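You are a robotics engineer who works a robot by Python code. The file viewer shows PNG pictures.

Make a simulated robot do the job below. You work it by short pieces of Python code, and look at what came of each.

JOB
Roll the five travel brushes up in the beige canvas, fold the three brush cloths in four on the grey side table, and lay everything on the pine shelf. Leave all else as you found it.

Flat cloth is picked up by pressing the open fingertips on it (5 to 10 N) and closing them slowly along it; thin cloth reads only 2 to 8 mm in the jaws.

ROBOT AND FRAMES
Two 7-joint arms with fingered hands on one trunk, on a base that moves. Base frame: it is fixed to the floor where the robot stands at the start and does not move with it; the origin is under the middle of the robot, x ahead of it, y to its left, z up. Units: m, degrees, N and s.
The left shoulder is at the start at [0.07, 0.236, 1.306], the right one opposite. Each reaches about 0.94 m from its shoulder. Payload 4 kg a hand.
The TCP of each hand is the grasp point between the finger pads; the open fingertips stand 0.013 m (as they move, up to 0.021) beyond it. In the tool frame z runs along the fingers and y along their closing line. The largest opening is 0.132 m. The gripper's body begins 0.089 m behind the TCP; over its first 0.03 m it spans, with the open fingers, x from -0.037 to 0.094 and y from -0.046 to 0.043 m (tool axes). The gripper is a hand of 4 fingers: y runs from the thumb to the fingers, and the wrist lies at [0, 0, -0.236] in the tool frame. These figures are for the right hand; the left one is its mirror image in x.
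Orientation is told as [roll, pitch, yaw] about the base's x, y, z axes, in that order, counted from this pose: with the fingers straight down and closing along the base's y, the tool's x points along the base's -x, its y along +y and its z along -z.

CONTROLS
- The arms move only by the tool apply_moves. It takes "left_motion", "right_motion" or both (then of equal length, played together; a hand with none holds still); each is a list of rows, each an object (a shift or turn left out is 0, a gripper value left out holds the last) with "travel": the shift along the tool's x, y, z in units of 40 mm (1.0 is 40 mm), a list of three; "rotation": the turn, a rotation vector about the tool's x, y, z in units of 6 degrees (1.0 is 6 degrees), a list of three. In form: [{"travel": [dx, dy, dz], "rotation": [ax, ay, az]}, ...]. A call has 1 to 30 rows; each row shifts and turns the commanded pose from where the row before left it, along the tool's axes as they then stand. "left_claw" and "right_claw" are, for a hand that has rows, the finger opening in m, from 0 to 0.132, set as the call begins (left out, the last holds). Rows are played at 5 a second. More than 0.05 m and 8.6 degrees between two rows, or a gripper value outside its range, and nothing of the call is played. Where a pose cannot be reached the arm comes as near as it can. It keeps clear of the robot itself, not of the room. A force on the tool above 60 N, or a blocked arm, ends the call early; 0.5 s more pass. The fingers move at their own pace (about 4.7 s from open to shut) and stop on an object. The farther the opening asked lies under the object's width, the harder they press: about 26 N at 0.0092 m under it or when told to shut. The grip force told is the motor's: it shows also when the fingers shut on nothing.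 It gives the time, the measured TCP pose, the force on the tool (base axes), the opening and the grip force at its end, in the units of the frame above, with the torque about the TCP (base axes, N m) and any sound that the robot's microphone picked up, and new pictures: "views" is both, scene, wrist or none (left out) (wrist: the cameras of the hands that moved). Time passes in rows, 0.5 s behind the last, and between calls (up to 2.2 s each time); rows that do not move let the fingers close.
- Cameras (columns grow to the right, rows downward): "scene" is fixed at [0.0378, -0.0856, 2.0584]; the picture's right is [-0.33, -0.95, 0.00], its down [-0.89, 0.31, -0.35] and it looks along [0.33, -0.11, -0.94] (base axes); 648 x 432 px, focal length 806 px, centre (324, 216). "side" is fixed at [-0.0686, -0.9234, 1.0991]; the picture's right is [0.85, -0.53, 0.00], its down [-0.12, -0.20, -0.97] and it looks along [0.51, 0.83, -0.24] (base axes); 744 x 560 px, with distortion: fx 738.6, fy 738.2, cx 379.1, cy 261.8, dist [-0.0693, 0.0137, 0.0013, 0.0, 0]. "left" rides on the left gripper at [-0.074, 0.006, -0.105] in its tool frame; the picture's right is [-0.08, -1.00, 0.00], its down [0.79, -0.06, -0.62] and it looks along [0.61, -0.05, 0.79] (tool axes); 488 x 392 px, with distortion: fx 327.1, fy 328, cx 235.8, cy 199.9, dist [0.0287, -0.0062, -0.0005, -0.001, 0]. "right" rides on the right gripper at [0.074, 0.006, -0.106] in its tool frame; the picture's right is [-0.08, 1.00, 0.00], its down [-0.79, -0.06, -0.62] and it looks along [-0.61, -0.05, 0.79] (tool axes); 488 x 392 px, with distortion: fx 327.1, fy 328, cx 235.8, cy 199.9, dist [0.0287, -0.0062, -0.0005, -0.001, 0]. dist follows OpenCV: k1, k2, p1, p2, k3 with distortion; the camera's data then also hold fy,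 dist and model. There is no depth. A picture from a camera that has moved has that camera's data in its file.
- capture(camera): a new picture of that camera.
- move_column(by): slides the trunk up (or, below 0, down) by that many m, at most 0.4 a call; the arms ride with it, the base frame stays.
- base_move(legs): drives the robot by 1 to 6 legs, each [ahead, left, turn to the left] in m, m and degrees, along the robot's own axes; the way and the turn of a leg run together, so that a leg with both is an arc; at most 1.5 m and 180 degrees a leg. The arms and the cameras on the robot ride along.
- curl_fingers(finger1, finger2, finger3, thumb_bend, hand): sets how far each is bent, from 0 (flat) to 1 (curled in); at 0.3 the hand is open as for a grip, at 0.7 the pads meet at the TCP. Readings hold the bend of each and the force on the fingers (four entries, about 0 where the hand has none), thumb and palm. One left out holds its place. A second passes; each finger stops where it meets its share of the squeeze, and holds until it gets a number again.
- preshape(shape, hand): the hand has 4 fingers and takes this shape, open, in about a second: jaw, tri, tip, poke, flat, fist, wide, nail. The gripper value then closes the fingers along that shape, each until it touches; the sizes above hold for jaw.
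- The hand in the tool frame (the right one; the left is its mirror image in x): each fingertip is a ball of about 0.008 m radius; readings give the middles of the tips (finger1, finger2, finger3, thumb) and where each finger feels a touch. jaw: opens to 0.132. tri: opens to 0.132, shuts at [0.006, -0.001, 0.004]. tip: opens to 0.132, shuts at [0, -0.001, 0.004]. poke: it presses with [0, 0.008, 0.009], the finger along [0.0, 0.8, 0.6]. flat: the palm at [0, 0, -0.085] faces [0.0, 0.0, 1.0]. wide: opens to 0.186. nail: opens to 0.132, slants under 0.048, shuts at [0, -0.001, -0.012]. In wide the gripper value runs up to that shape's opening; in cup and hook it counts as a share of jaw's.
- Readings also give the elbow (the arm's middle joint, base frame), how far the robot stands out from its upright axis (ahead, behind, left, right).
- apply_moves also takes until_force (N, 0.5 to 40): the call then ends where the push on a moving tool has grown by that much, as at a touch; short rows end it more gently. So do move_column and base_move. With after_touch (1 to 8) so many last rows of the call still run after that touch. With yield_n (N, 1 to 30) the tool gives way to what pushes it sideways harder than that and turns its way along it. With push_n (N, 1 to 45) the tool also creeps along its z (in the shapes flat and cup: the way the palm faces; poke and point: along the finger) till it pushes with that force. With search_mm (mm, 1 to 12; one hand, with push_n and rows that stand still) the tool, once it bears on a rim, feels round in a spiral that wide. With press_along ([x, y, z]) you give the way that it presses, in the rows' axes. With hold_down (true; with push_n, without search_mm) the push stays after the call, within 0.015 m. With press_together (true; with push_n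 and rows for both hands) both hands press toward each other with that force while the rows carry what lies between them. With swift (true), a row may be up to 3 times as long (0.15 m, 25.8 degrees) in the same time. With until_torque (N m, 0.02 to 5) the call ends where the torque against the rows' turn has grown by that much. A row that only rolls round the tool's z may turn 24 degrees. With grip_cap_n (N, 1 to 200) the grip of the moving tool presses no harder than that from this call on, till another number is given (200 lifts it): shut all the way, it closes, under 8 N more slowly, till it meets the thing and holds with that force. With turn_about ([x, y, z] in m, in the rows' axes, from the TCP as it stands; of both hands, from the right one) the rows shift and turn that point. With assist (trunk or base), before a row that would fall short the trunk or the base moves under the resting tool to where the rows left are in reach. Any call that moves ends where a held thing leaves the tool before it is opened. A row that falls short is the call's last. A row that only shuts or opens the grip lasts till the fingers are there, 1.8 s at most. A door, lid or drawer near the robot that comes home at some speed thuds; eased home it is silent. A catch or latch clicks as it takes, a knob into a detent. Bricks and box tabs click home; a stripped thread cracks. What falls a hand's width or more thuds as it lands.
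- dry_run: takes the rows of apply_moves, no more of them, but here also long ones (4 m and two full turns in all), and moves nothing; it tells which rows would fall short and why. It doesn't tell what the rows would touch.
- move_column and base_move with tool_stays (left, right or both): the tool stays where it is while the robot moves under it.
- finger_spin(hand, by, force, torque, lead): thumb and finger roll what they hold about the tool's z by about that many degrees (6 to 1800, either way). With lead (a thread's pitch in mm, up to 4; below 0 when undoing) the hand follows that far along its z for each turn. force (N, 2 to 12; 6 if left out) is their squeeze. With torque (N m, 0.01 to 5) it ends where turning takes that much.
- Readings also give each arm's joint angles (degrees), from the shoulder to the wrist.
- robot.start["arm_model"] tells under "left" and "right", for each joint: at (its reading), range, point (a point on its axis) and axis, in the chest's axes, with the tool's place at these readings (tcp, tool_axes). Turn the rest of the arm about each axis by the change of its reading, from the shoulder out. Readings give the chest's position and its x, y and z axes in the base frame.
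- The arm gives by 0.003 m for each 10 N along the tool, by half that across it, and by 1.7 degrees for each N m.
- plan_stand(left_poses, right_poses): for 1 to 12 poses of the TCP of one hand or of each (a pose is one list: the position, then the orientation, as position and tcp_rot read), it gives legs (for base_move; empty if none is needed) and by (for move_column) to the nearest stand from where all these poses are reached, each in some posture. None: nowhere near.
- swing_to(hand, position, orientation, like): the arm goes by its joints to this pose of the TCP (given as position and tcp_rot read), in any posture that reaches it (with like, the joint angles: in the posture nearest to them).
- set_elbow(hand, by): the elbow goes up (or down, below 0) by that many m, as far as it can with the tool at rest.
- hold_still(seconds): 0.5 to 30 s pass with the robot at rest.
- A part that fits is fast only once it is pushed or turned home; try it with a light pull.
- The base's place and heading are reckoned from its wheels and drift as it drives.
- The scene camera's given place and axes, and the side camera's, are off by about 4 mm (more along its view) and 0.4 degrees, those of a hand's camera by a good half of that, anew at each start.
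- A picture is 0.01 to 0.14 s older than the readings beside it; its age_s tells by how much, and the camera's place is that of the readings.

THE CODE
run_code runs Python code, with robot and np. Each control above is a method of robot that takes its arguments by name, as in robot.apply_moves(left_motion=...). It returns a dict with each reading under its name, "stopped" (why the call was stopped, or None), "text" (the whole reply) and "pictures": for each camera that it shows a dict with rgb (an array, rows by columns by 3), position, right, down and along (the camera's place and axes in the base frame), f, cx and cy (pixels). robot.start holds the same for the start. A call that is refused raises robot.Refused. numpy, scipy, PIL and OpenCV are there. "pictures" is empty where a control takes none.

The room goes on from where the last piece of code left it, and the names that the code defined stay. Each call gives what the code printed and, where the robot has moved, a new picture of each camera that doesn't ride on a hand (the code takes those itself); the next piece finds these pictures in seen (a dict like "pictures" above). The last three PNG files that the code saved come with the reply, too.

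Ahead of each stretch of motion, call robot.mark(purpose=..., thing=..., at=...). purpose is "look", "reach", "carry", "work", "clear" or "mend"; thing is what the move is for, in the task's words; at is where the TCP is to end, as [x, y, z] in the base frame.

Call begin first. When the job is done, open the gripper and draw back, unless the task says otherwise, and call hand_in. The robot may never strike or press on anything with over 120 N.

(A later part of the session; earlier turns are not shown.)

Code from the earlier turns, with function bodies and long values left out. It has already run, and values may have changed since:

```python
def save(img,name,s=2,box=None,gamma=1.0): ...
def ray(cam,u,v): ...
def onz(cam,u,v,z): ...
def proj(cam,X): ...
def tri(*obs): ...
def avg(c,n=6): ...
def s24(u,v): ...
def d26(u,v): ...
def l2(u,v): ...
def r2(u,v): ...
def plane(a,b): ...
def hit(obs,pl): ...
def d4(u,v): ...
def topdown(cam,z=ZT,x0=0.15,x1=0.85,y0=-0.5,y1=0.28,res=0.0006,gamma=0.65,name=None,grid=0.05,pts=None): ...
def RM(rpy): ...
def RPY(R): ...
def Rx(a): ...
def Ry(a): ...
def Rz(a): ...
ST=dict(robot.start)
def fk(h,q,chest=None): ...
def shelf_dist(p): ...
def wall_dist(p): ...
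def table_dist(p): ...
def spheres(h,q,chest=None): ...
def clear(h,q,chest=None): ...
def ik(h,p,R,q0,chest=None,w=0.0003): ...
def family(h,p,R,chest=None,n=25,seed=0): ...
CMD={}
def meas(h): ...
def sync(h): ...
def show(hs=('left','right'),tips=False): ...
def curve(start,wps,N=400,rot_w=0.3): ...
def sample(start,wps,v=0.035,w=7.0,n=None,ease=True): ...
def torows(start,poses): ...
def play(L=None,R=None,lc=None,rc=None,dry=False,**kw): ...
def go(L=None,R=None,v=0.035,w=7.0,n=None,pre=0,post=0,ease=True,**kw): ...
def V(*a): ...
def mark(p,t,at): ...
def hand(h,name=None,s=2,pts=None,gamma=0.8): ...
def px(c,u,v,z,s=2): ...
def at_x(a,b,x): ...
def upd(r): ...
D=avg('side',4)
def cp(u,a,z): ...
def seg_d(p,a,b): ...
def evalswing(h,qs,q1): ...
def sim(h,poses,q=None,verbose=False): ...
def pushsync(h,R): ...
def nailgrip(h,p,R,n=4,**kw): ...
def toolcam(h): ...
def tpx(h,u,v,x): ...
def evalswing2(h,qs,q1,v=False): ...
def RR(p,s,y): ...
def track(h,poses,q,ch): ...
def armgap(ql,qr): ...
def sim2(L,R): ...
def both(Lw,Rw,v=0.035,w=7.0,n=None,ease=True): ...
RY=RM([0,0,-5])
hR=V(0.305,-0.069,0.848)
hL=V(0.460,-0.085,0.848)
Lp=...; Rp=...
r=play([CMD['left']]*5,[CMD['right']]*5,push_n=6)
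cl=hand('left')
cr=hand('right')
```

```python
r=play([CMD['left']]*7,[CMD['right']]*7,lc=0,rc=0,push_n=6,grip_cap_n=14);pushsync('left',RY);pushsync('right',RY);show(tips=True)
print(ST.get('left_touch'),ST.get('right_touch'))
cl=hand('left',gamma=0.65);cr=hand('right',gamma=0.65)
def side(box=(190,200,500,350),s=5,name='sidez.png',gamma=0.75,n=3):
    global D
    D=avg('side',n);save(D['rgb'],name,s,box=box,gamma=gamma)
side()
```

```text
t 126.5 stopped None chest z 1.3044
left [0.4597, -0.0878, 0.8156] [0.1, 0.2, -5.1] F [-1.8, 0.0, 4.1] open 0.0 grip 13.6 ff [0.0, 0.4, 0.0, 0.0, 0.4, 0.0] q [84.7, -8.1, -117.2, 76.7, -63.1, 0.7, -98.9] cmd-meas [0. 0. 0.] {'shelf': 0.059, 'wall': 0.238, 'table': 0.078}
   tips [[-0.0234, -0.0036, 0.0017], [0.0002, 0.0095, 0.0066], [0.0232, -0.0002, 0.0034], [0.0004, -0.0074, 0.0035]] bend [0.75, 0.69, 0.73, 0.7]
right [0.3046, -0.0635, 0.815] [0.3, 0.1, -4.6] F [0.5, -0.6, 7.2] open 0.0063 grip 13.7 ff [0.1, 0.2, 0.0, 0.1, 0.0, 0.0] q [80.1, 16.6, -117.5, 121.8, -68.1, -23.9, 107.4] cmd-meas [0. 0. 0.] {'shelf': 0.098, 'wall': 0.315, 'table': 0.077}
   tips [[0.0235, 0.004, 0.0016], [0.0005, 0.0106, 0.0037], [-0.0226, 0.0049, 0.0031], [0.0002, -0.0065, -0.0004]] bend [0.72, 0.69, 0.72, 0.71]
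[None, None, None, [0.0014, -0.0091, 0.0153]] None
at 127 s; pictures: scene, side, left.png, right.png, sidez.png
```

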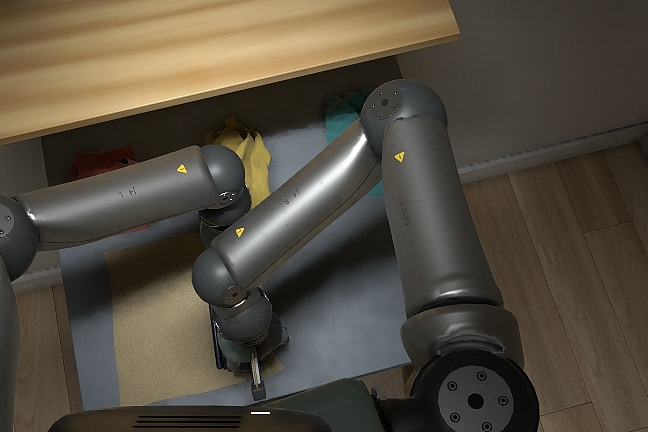

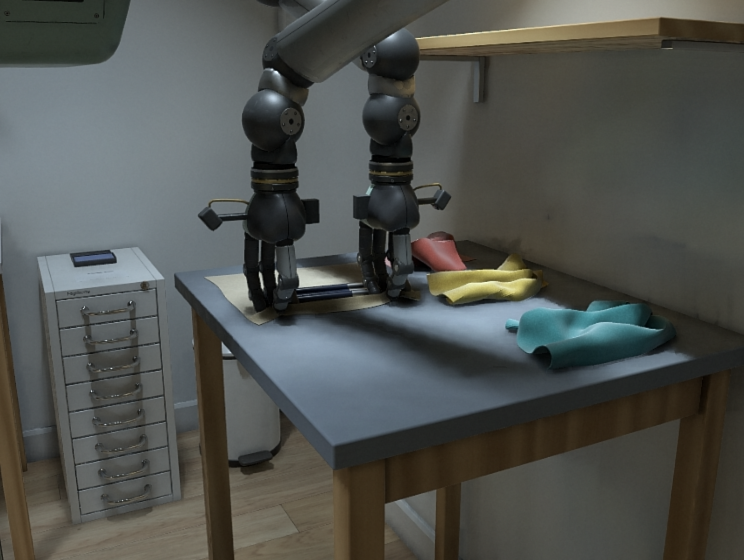

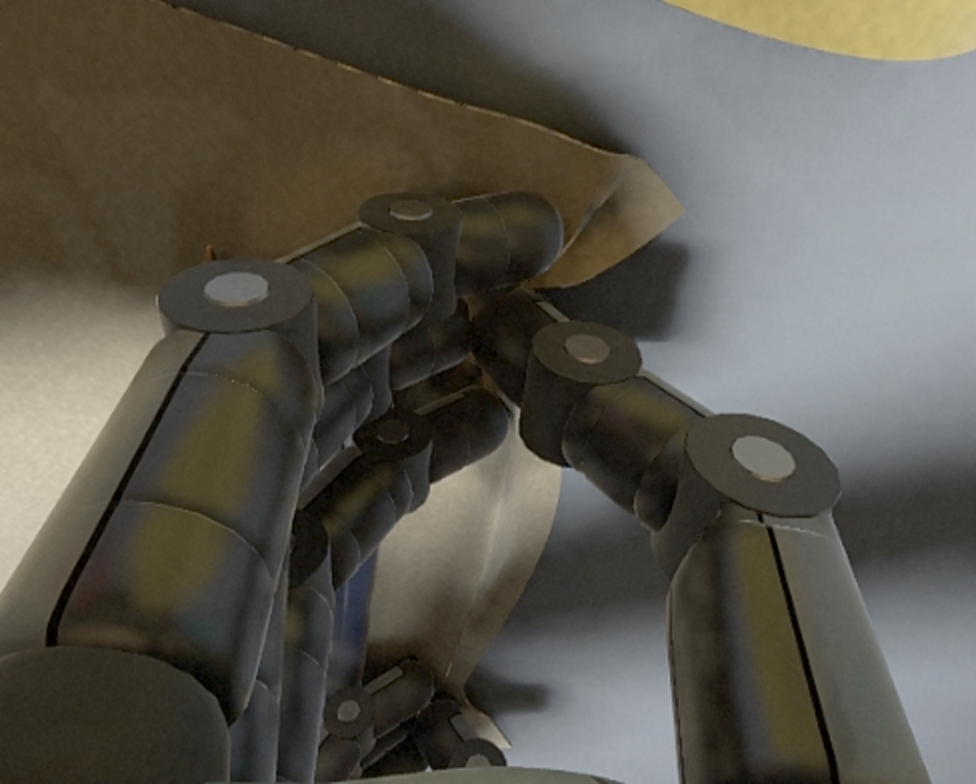

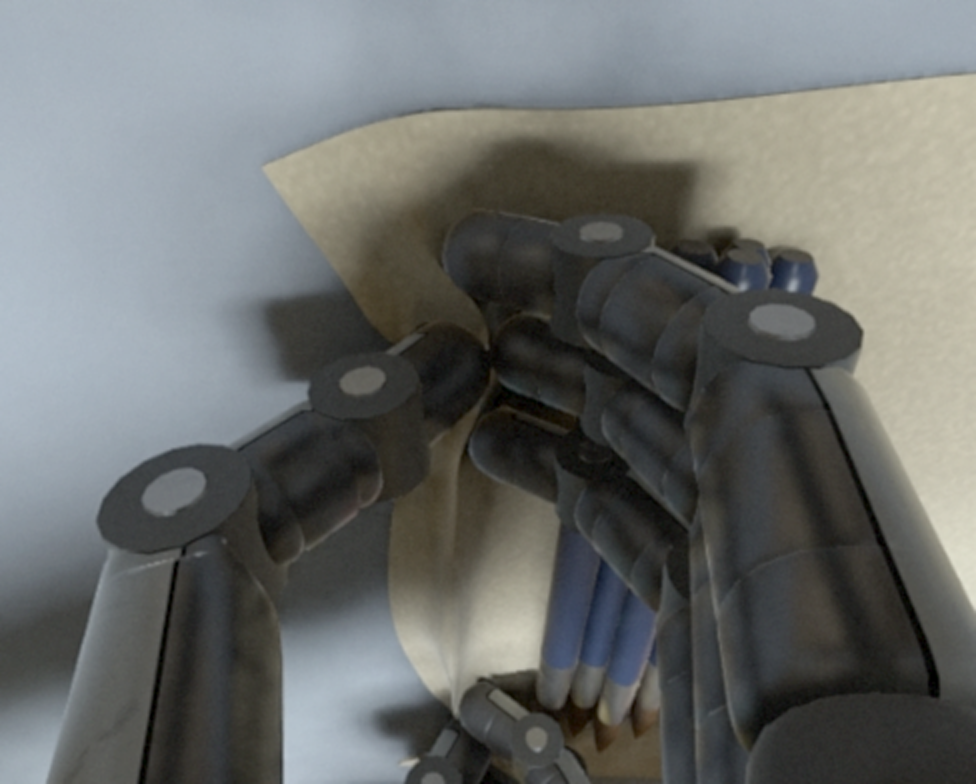

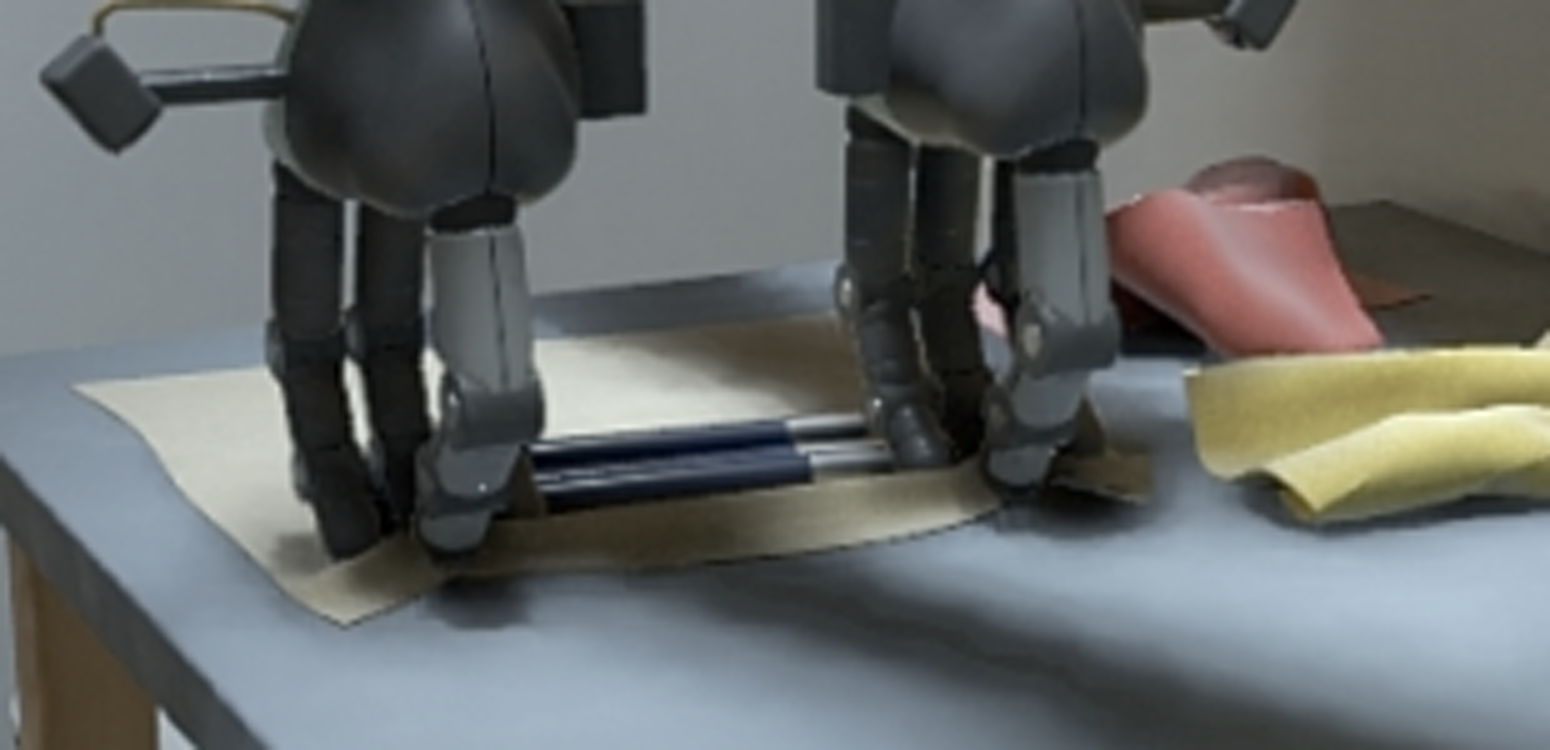

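```python
print('R rear brush',px(cr,556,530,0.808),px(cr,540,665,0.808),'front butt',px(cr,795,265,0.807),'tips',px(cr,578,738,0.808))
print('L front tip',px(cl,210,246,0.807))
mark('work','beige canvas over the brushes',[0.31,-0.02,0.84])
r=go([(CMD['left'][0]+[0,0.003,0.024],None)],[(CMD['right'][0]+[0,0.003,0.024],None)],n=5);show(tips=True)
cl=hand('left',gamma=0.65);cr=hand('right',gamma=0.65);side()
```

```text
R rear brush [ 0.3637 -0.0511  0.808 ] [ 0.4272 -0.0613  0.808 ] front butt [ 2.967e-01 -3.000e-04  8.070e-01] tips [ 0.478  -0.0523  0.808 ]
L front tip [ 0.4813 -0.0397  0.807 ]
t 128.0 stopped None chest z 1.3041
left [0.4593, -0.0844, 0.838] [0.1, 0.2, -5.1] F [-2.5, 1.0, -0.7] open 0.0 grip 14.1 ff [0.1, 0.0, 0.1, 0.0, 0.0, 0.0] q [87.1, -6.6, -115.4, 80.2, -64.9, 1.2, -97.4] cmd-meas [ 0.4 -0.4  1.6] {'shelf': 0.06, 'wall': 0.239, 'table': 0.1}
   tips [[-0.0234, -0.0055, 0.0018], [0.0002, 0.0095, 0.0066], [0.0228, -0.0006, 0.0039], [-0.0007, -0.0057, 0.0044]] bend [0.75, 0.69, 0.74, 0.7]
right [0.3044, -0.0602, 0.8367] [0.2, 0.1, -4.7] F [1.6, -0.2, -0.5] open 0.003 grip 14.0 ff [0.0, 0.0, 0.0, 0.0, 0.1, 0.0] q [82.3, 16.2, -115.5, 124.3, -70.6, -21.6, 110.7] cmd-meas [ 0.2 -0.3  2.3] {'shelf': 0.101, 'wall': 0.31, 'table': 0.098}
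   tips [[0.0227, 0.0018, 0.0009], [0.0, 0.0113, 0.0062], [-0.0233, 0.0033, 0.0027], [-0.0002, -0.0052, 0.0012]] bend [0.73, 0.68, 0.72, 0.71]
at 129 s; pictures: scene, side, left.png, right.png, sidez.png
```

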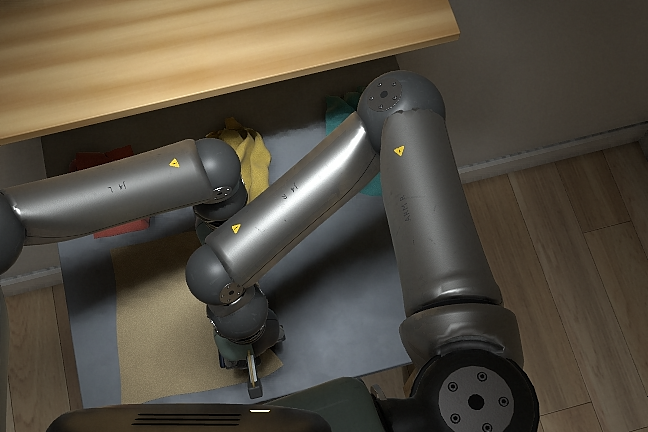

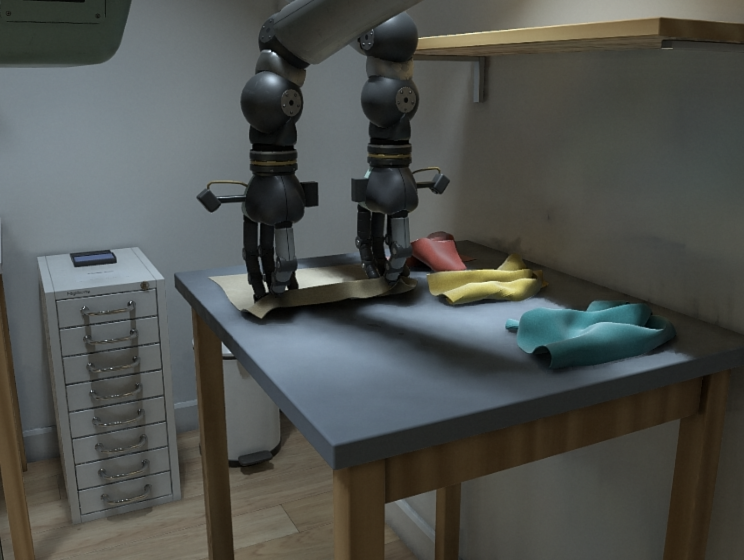

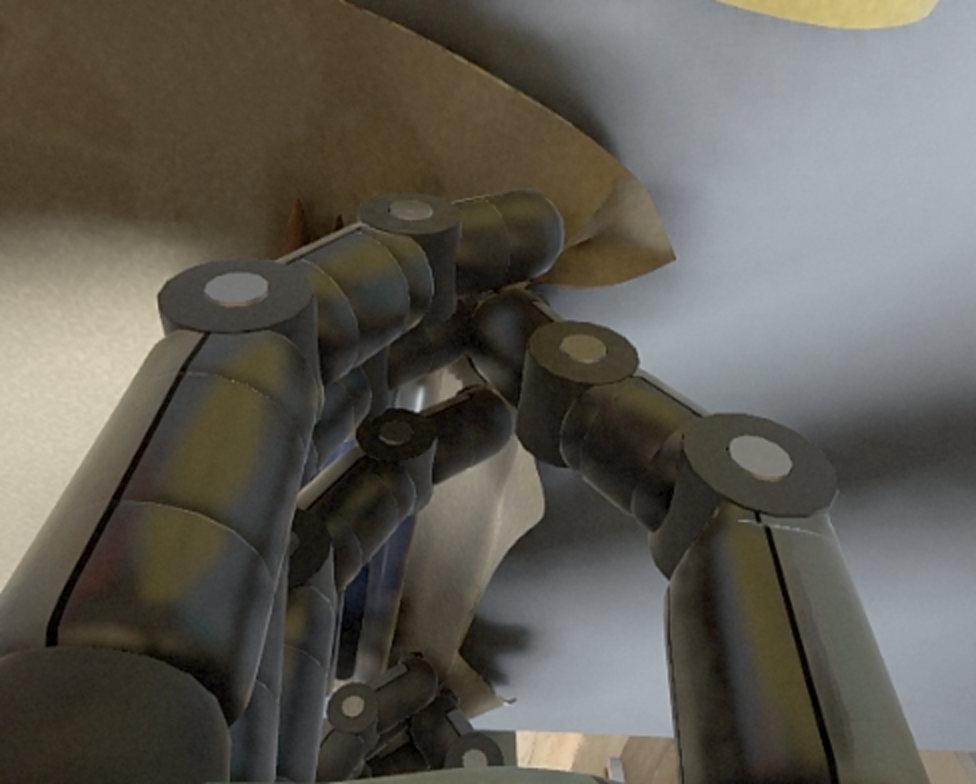

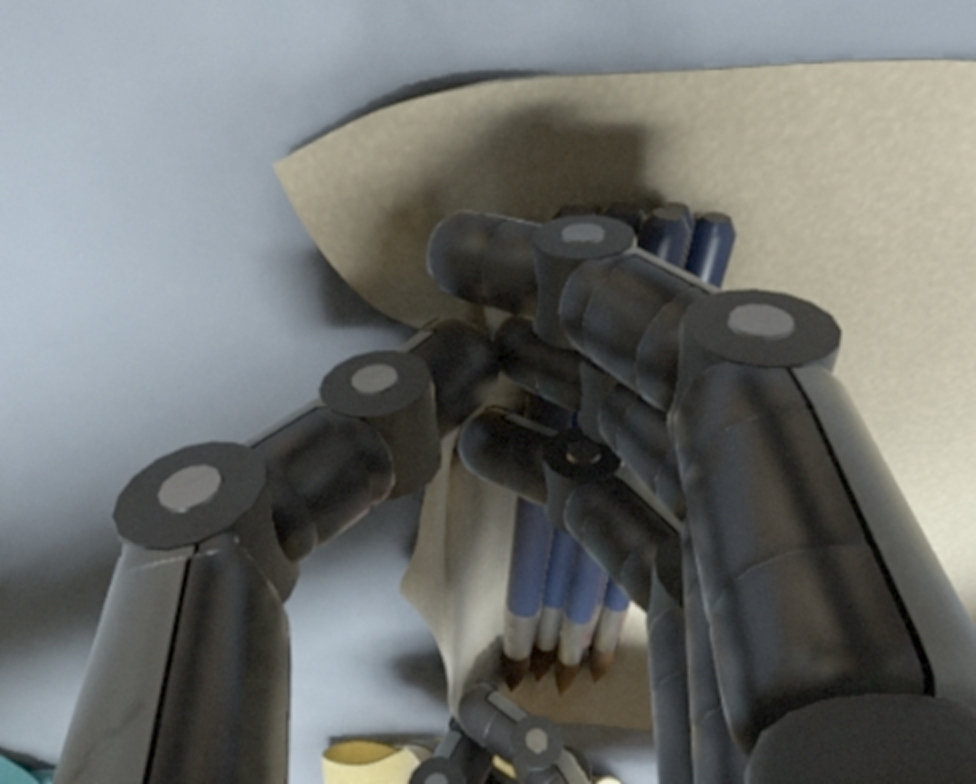

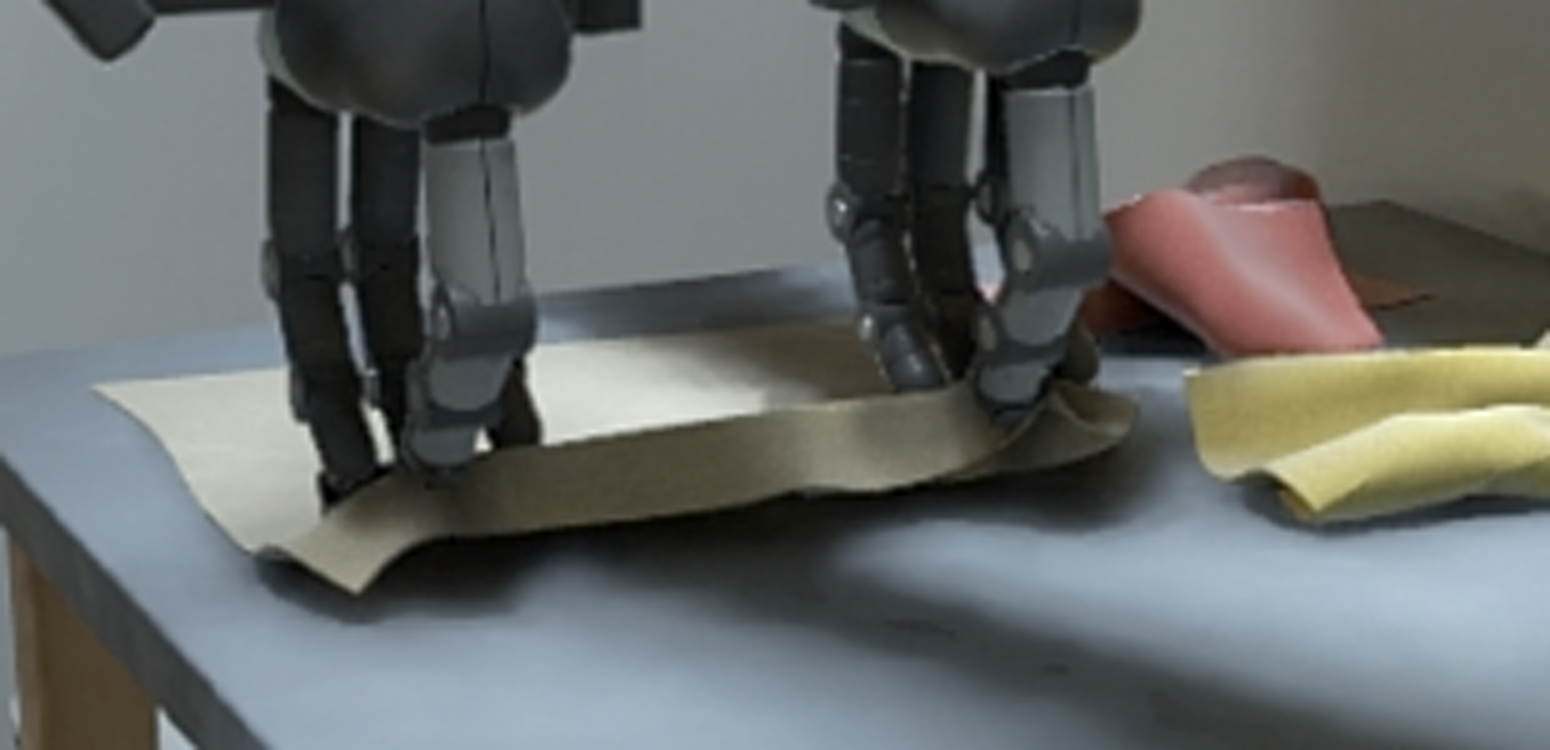

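```python
for h in ['left','right']: CMD[h]=(meas(h)[0],CMD[h][1])
CY=-9.3;c1=Rz(CY)@V(1,0,0);c2=Rz(CY)@V(0,1,0);RY=RM([0,0,CY])
l0=CMD['left'][0].copy();r0=CMD['right'][0].copy()
Lp,Rp=both([(l0+0.02*c2-0.001*c1+[0,0,0.006],RY),(l0+0.045*c2-0.002*c1+[0,0,0.004],RY)],[(r0+0.02*c2+0.001*c1+[0,0,0.007],RY),(r0+0.045*c2+0.002*c1+[0,0,0.005],RY)],n=7)
sim2(Lp,Rp);r=play(Lp,Rp);show(tips=True)
cl=hand('left',gamma=0.65);cr=hand('right',gamma=0.65);side()
```

```text
gap 0.02 shelf 0.054 table 0.099 err 0.0 [  89.   -0. -117.   86.  -63.    0. -103.] [  82.   10. -113.  118.  -72.  -18.  116.]
t 129.5 stopped stopped in row 3 (right hand): the held thing left the tool; the commanded pose is now the measured one chest z 1.3043
left [0.4614, -0.0719, 0.8419] [0.0, -0.2, -7.5] F [-0.3, 0.6, -0.4] open 0.0 grip 13.4 ff [0.1, 0.0, 0.0, 0.1, 0.0, 0.0] q [88.1, -4.5, -115.7, 83.0, -64.3, 0.7, -99.3] cmd-meas [0. 0. 0.] {'shelf': 0.06, 'wall': 0.238, 'table': 0.104}
   tips [[-0.0234, -0.0055, 0.0018], [0.0001, 0.0107, 0.007], [0.0225, -0.0055, 0.003], [0.0002, -0.0048, 0.0045]] bend [0.75, 0.68, 0.75, 0.7]
right [0.3069, -0.0486, 0.8424] [0.1, -0.1, -7.3] F [0.1, 0.2, -0.1] open 0.0 grip 13.9 ff [0.0, 0.0, 0.1, 0.1, 0.1, 0.1] q [82.5, 14.4, -114.2, 123.6, -71.8, -20.7, 114.7] cmd-meas [0. 0. 0.] {'shelf': 0.1, 'wall': 0.309, 'table': 0.104}
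   tips [[0.0233, -0.0012, 0.0019], [-0.0001, 0.0099, 0.0063], [-0.0227, -0.0011, 0.0026], [0.0001, -0.0015, 0.0]] bend [0.74, 0.68, 0.74, 0.74]
at 129 s; pictures: scene, side, left.png, right.png, sidez.png
```

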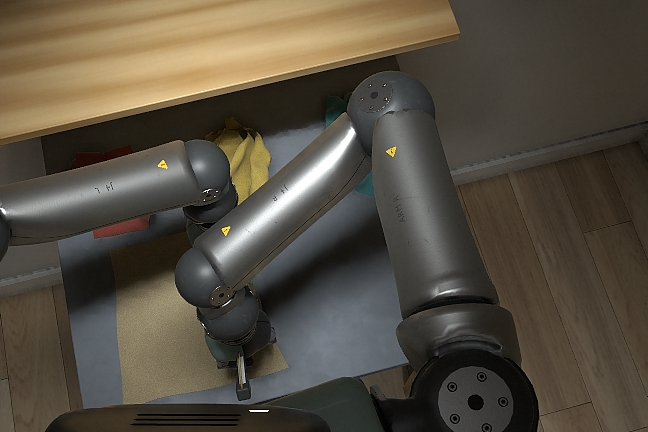

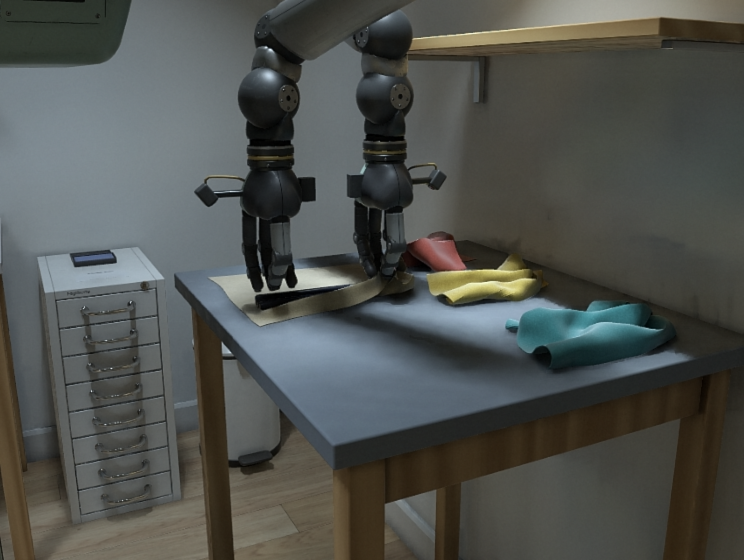

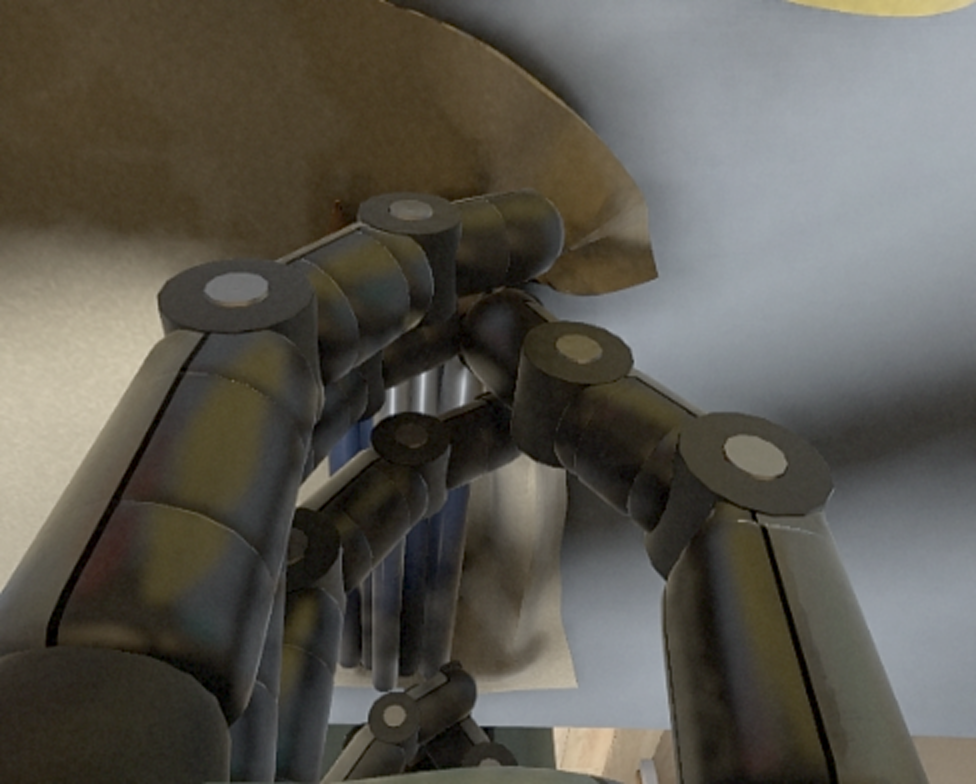

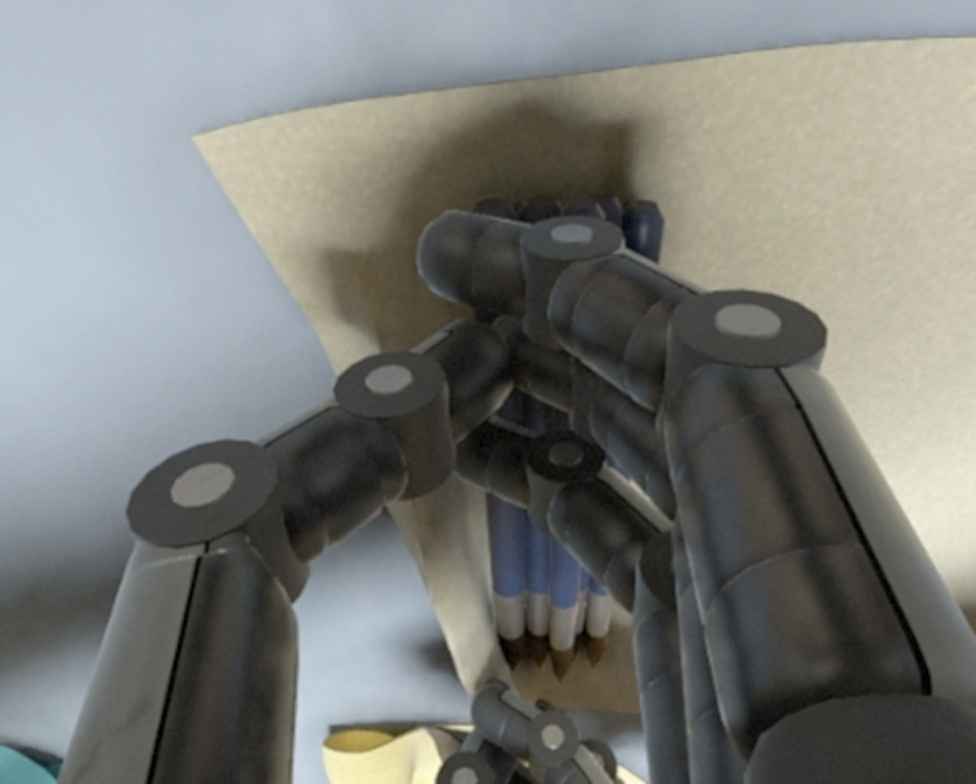

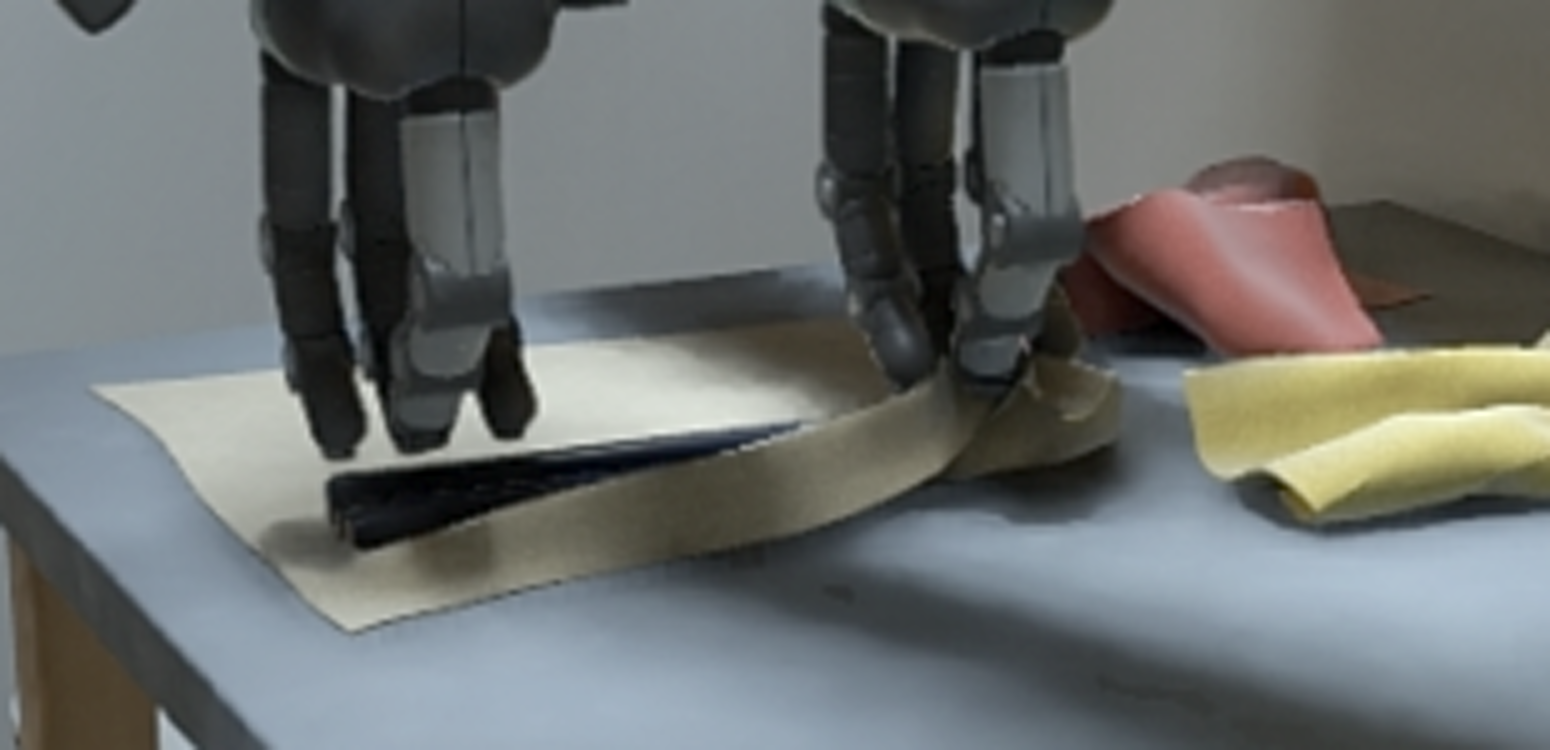

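```python
sync('left');sync('right')
for p in [(192,136),(260,245),(300,305),(335,372),(388,512),(420,580)]: print('R edge',px(cr,*p,0.803))
print('R rear brush',px(cr,474,210,0.808),px(cr,488,520,0.808),px(cr,494,595,0.808),'front butt',px(cr,662,220,0.807),'tips',px(cr,516,668,0.808),px(cr,594,668,0.808))
topdown(cr,z=0.804,name='top.png',x0=0.22,x1=0.46,y0=-0.16,y1=0.06,res=0.00025,grid=0.02);
```

```text
R edge [ 0.2632 -0.1005  0.803 ]
R edge [ 0.2892 -0.0964  0.803 ]
R edge [ 0.3063 -0.0931  0.803 ]
R edge [ 0.3279 -0.0913  0.803 ]
R edge [ 0.3846 -0.0929  0.803 ]
R edge [ 0.4214 -0.0916  0.803 ]
R rear brush [ 0.289  -0.0447  0.808 ] [ 0.3896 -0.0608  0.808 ] [ 0.4286 -0.0661  0.808 ] front butt [ 0.3003 -0.0038  0.807 ] tips [ 0.4776 -0.0663  0.808 ] [ 0.484  -0.0358  0.808 ]
at 129 s; pictures: top.png
```

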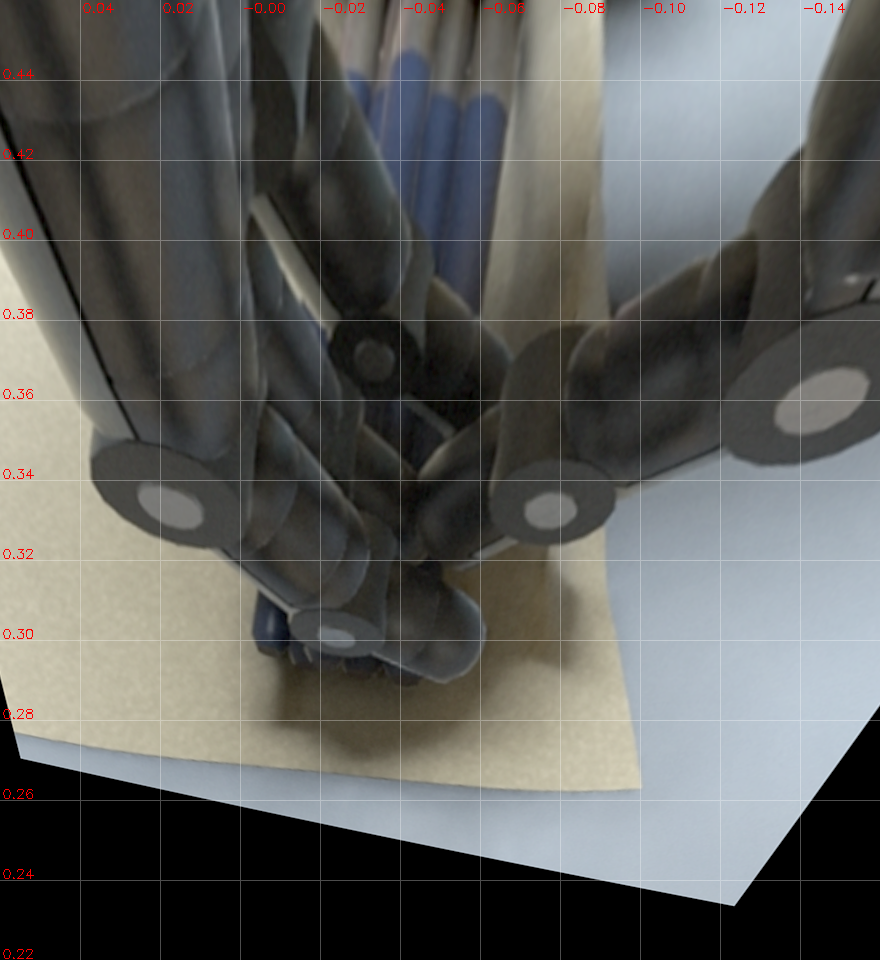

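```python
mark('mend','edge of the beige canvas',[0.297,-0.0735,0.816])
RYr=Rz(-8)@RM([-1.5,0,0])
r=go(R=[(V(0.299,-0.072,0.838),RYr),(V(0.297,-0.0738,0.8185),RYr)],n=7,rc=0.023);show(['right'],tips=True)
r=play(R=[CMD['right']]*5,push_n=5);pushsync('right',RYr);show(['right'],tips=True);print(ST.get('right_touch'))
cr=hand('right',gamma=0.65);side()
```

```text
t 131.4 stopped None chest z 1.3034
right [0.2972, -0.0744, 0.8189] [-1.4, -0.2, -8.2] F [-0.2, -0.1, 0.6] open 0.0237 grip 0.1 ff [0.0, 0.3, 0.5, 0.0, 0.0, 0.0] q [83.0, 14.9, -120.6, 124.0, -67.5, -23.1, 114.7] cmd-meas [-0.2  0.6 -0.4] {'shelf': 0.1, 'wall': 0.309, 'table': 0.08}
   tips [[0.0228, 0.0183, 0.005], [-0.0005, 0.0209, 0.0053], [-0.0226, 0.0197, 0.0053], [-0.0002, -0.0216, 0.0035]] bend [0.63, 0.63, 0.63, 0.63]
t 132.7 stopped None chest z 1.3035
right [0.2972, -0.0745, 0.8166] [-1.3, -0.3, -8.2] F [-0.3, -0.2, 4.9] open 0.0228 grip 0.1 ff [0.1, 0.0, 1.5, 0.1, 0.1, 0.0] q [82.7, 15.0, -120.7, 123.7, -67.2, -23.4, 114.3] cmd-meas [0. 0. 0.] {'shelf': 0.1, 'wall': 0.31, 'table': 0.078}
   tips [[0.0228, 0.0183, 0.005], [-0.0002, 0.0189, 0.0055], [-0.0226, 0.0197, 0.0053], [-0.0002, -0.0216, 0.0035]] bend [0.64, 0.63, 0.63, 0.63]
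[None, None, [-0.0236, 0.0313, 0.0031], None]
at 133 s; pictures: scene, side, right.png, sidez.png
```

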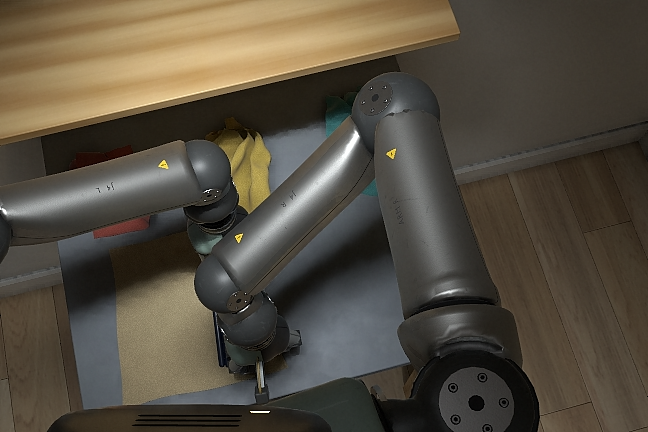

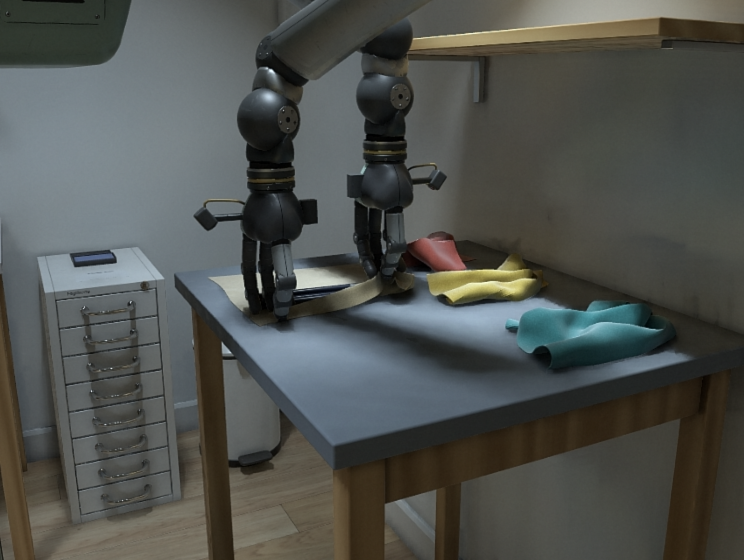

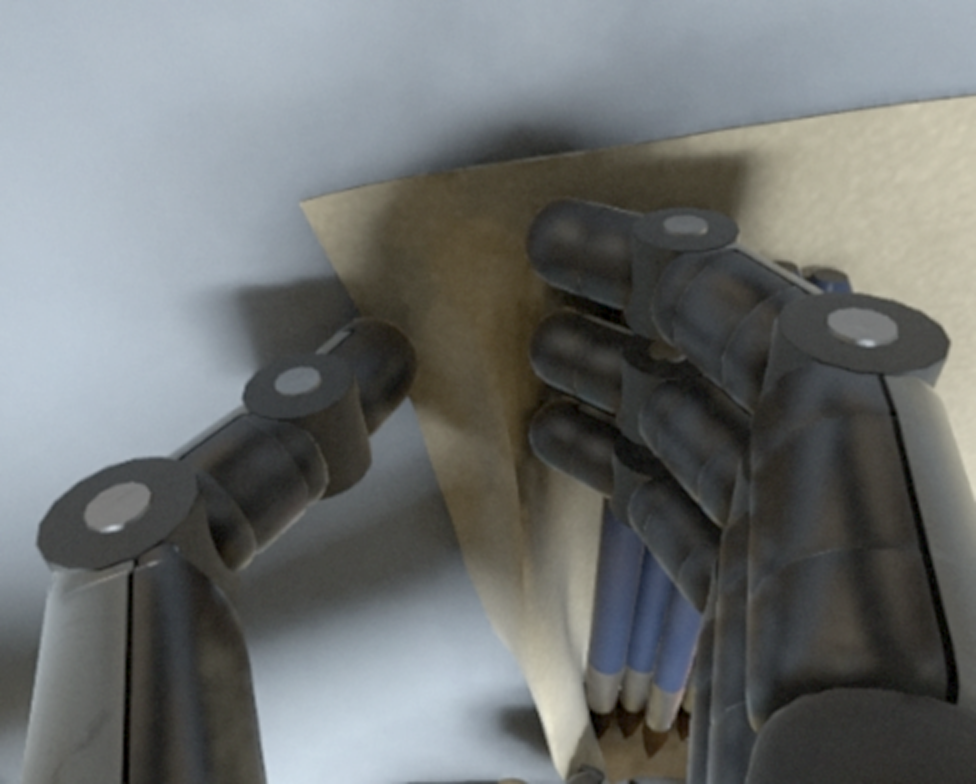

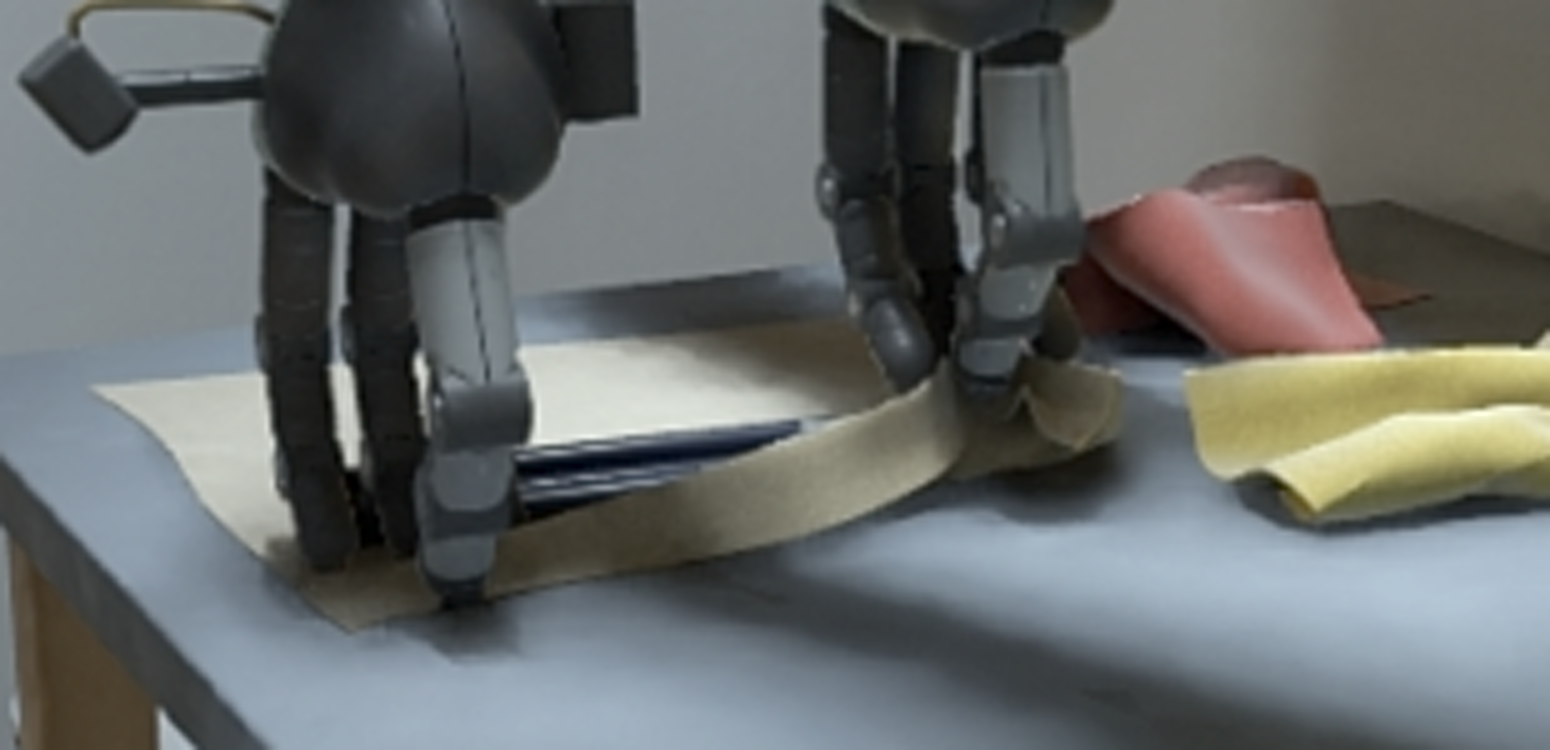

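```python
r=play(R=[CMD['right']]*7,rc=0,push_n=6,grip_cap_n=9);pushsync('right',RYr);show(tips=True)
cr=hand('right',gamma=0.65,name='r1.png')
r=go(R=[(CMD['right'][0]+[0.002,0.004,0.016],None)],n=4);show(tips=True)
cr=hand('right',gamma=0.65);side()
```

```text
t 135.9 stopped None chest z 1.3035
left [0.4609, -0.0725, 0.8421] [0.1, -0.2, -7.4] F [-1.7, -0.1, -0.6] open 0.0 grip 14.1 ff [0.0, 0.1, 0.1, 0.0, 0.0, 0.0] q [88.1, -4.6, -115.7, 83.0, -64.4, 0.8, -99.2] cmd-meas [ 0.5  0.6 -0.2] {'shelf': 0.061, 'wall': 0.24, 'table': 0.103}
   tips [[-0.0234, -0.0055, 0.0018], [0.0001, 0.0107, 0.007], [0.0225, -0.0055, 0.003], [0.0002, -0.0048, 0.0045]] bend [0.75, 0.68, 0.75, 0.7]
right [0.2975, -0.0743, 0.8165] [-1.4, -0.4, -8.1] F [1.3, -0.6, 8.2] open 0.0 grip 8.6 ff [0.1, 0.7, 0.1, 0.1, 0.0, 0.0] q [82.6, 14.9, -120.6, 123.6, -67.5, -23.4, 114.3] cmd-meas [0. 0. 0.] {'shelf': 0.1, 'wall': 0.31, 'table': 0.078}
   tips [[0.0229, -0.0001, 0.0031], [-0.0005, 0.0089, 0.0051], [-0.0227, -0.0002, 0.0049], [0.0003, -0.0086, 0.0039]] bend [0.73, 0.69, 0.73, 0.7]
t 137.1 stopped None chest z 1.3034
left [0.4613, -0.0723, 0.8421] [0.0, -0.2, -7.4] F [-0.8, 0.1, -0.5] open 0.0 grip 13.5 ff [0.0, 0.0, 0.1, 0.0, 0.0, 0.0] q [88.2, -4.5, -115.6, 83.0, -64.4, 0.8, -99.2] cmd-meas [ 0.1  0.4 -0.2] {'shelf': 0.06, 'wall': 0.238, 'table': 0.104}
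   tips [[-0.0234, -0.0055, 0.0018], [0.0001, 0.0107, 0.007], [0.0225, -0.0055, 0.003], [0.0002, -0.0048, 0.0045]] bend [0.75, 0.68, 0.75, 0.7]
right [0.2989, -0.0707, 0.8305] [-1.4, -0.2, -8.1] F [0.1, 0.6, -0.5] open 0.0 grip 9.4 ff [0.1, 0.1, 0.0, 0.0, 0.1, 0.1] q [84.1, 14.6, -119.1, 124.9, -68.9, -21.6, 116.0] cmd-meas [0.6 0.4 2. ] {'shelf': 0.103, 'wall': 0.308, 'table': 0.092}
   tips [[0.0229, -0.0001, 0.0031], [0.0004, 0.0109, 0.006], [-0.0231, -0.0019, 0.0035], [0.0, -0.0066, 0.0047]] bend [0.73, 0.68, 0.73, 0.7]
at 137 s; pictures: scene, side, r1.png, right.png, sidez.png
```

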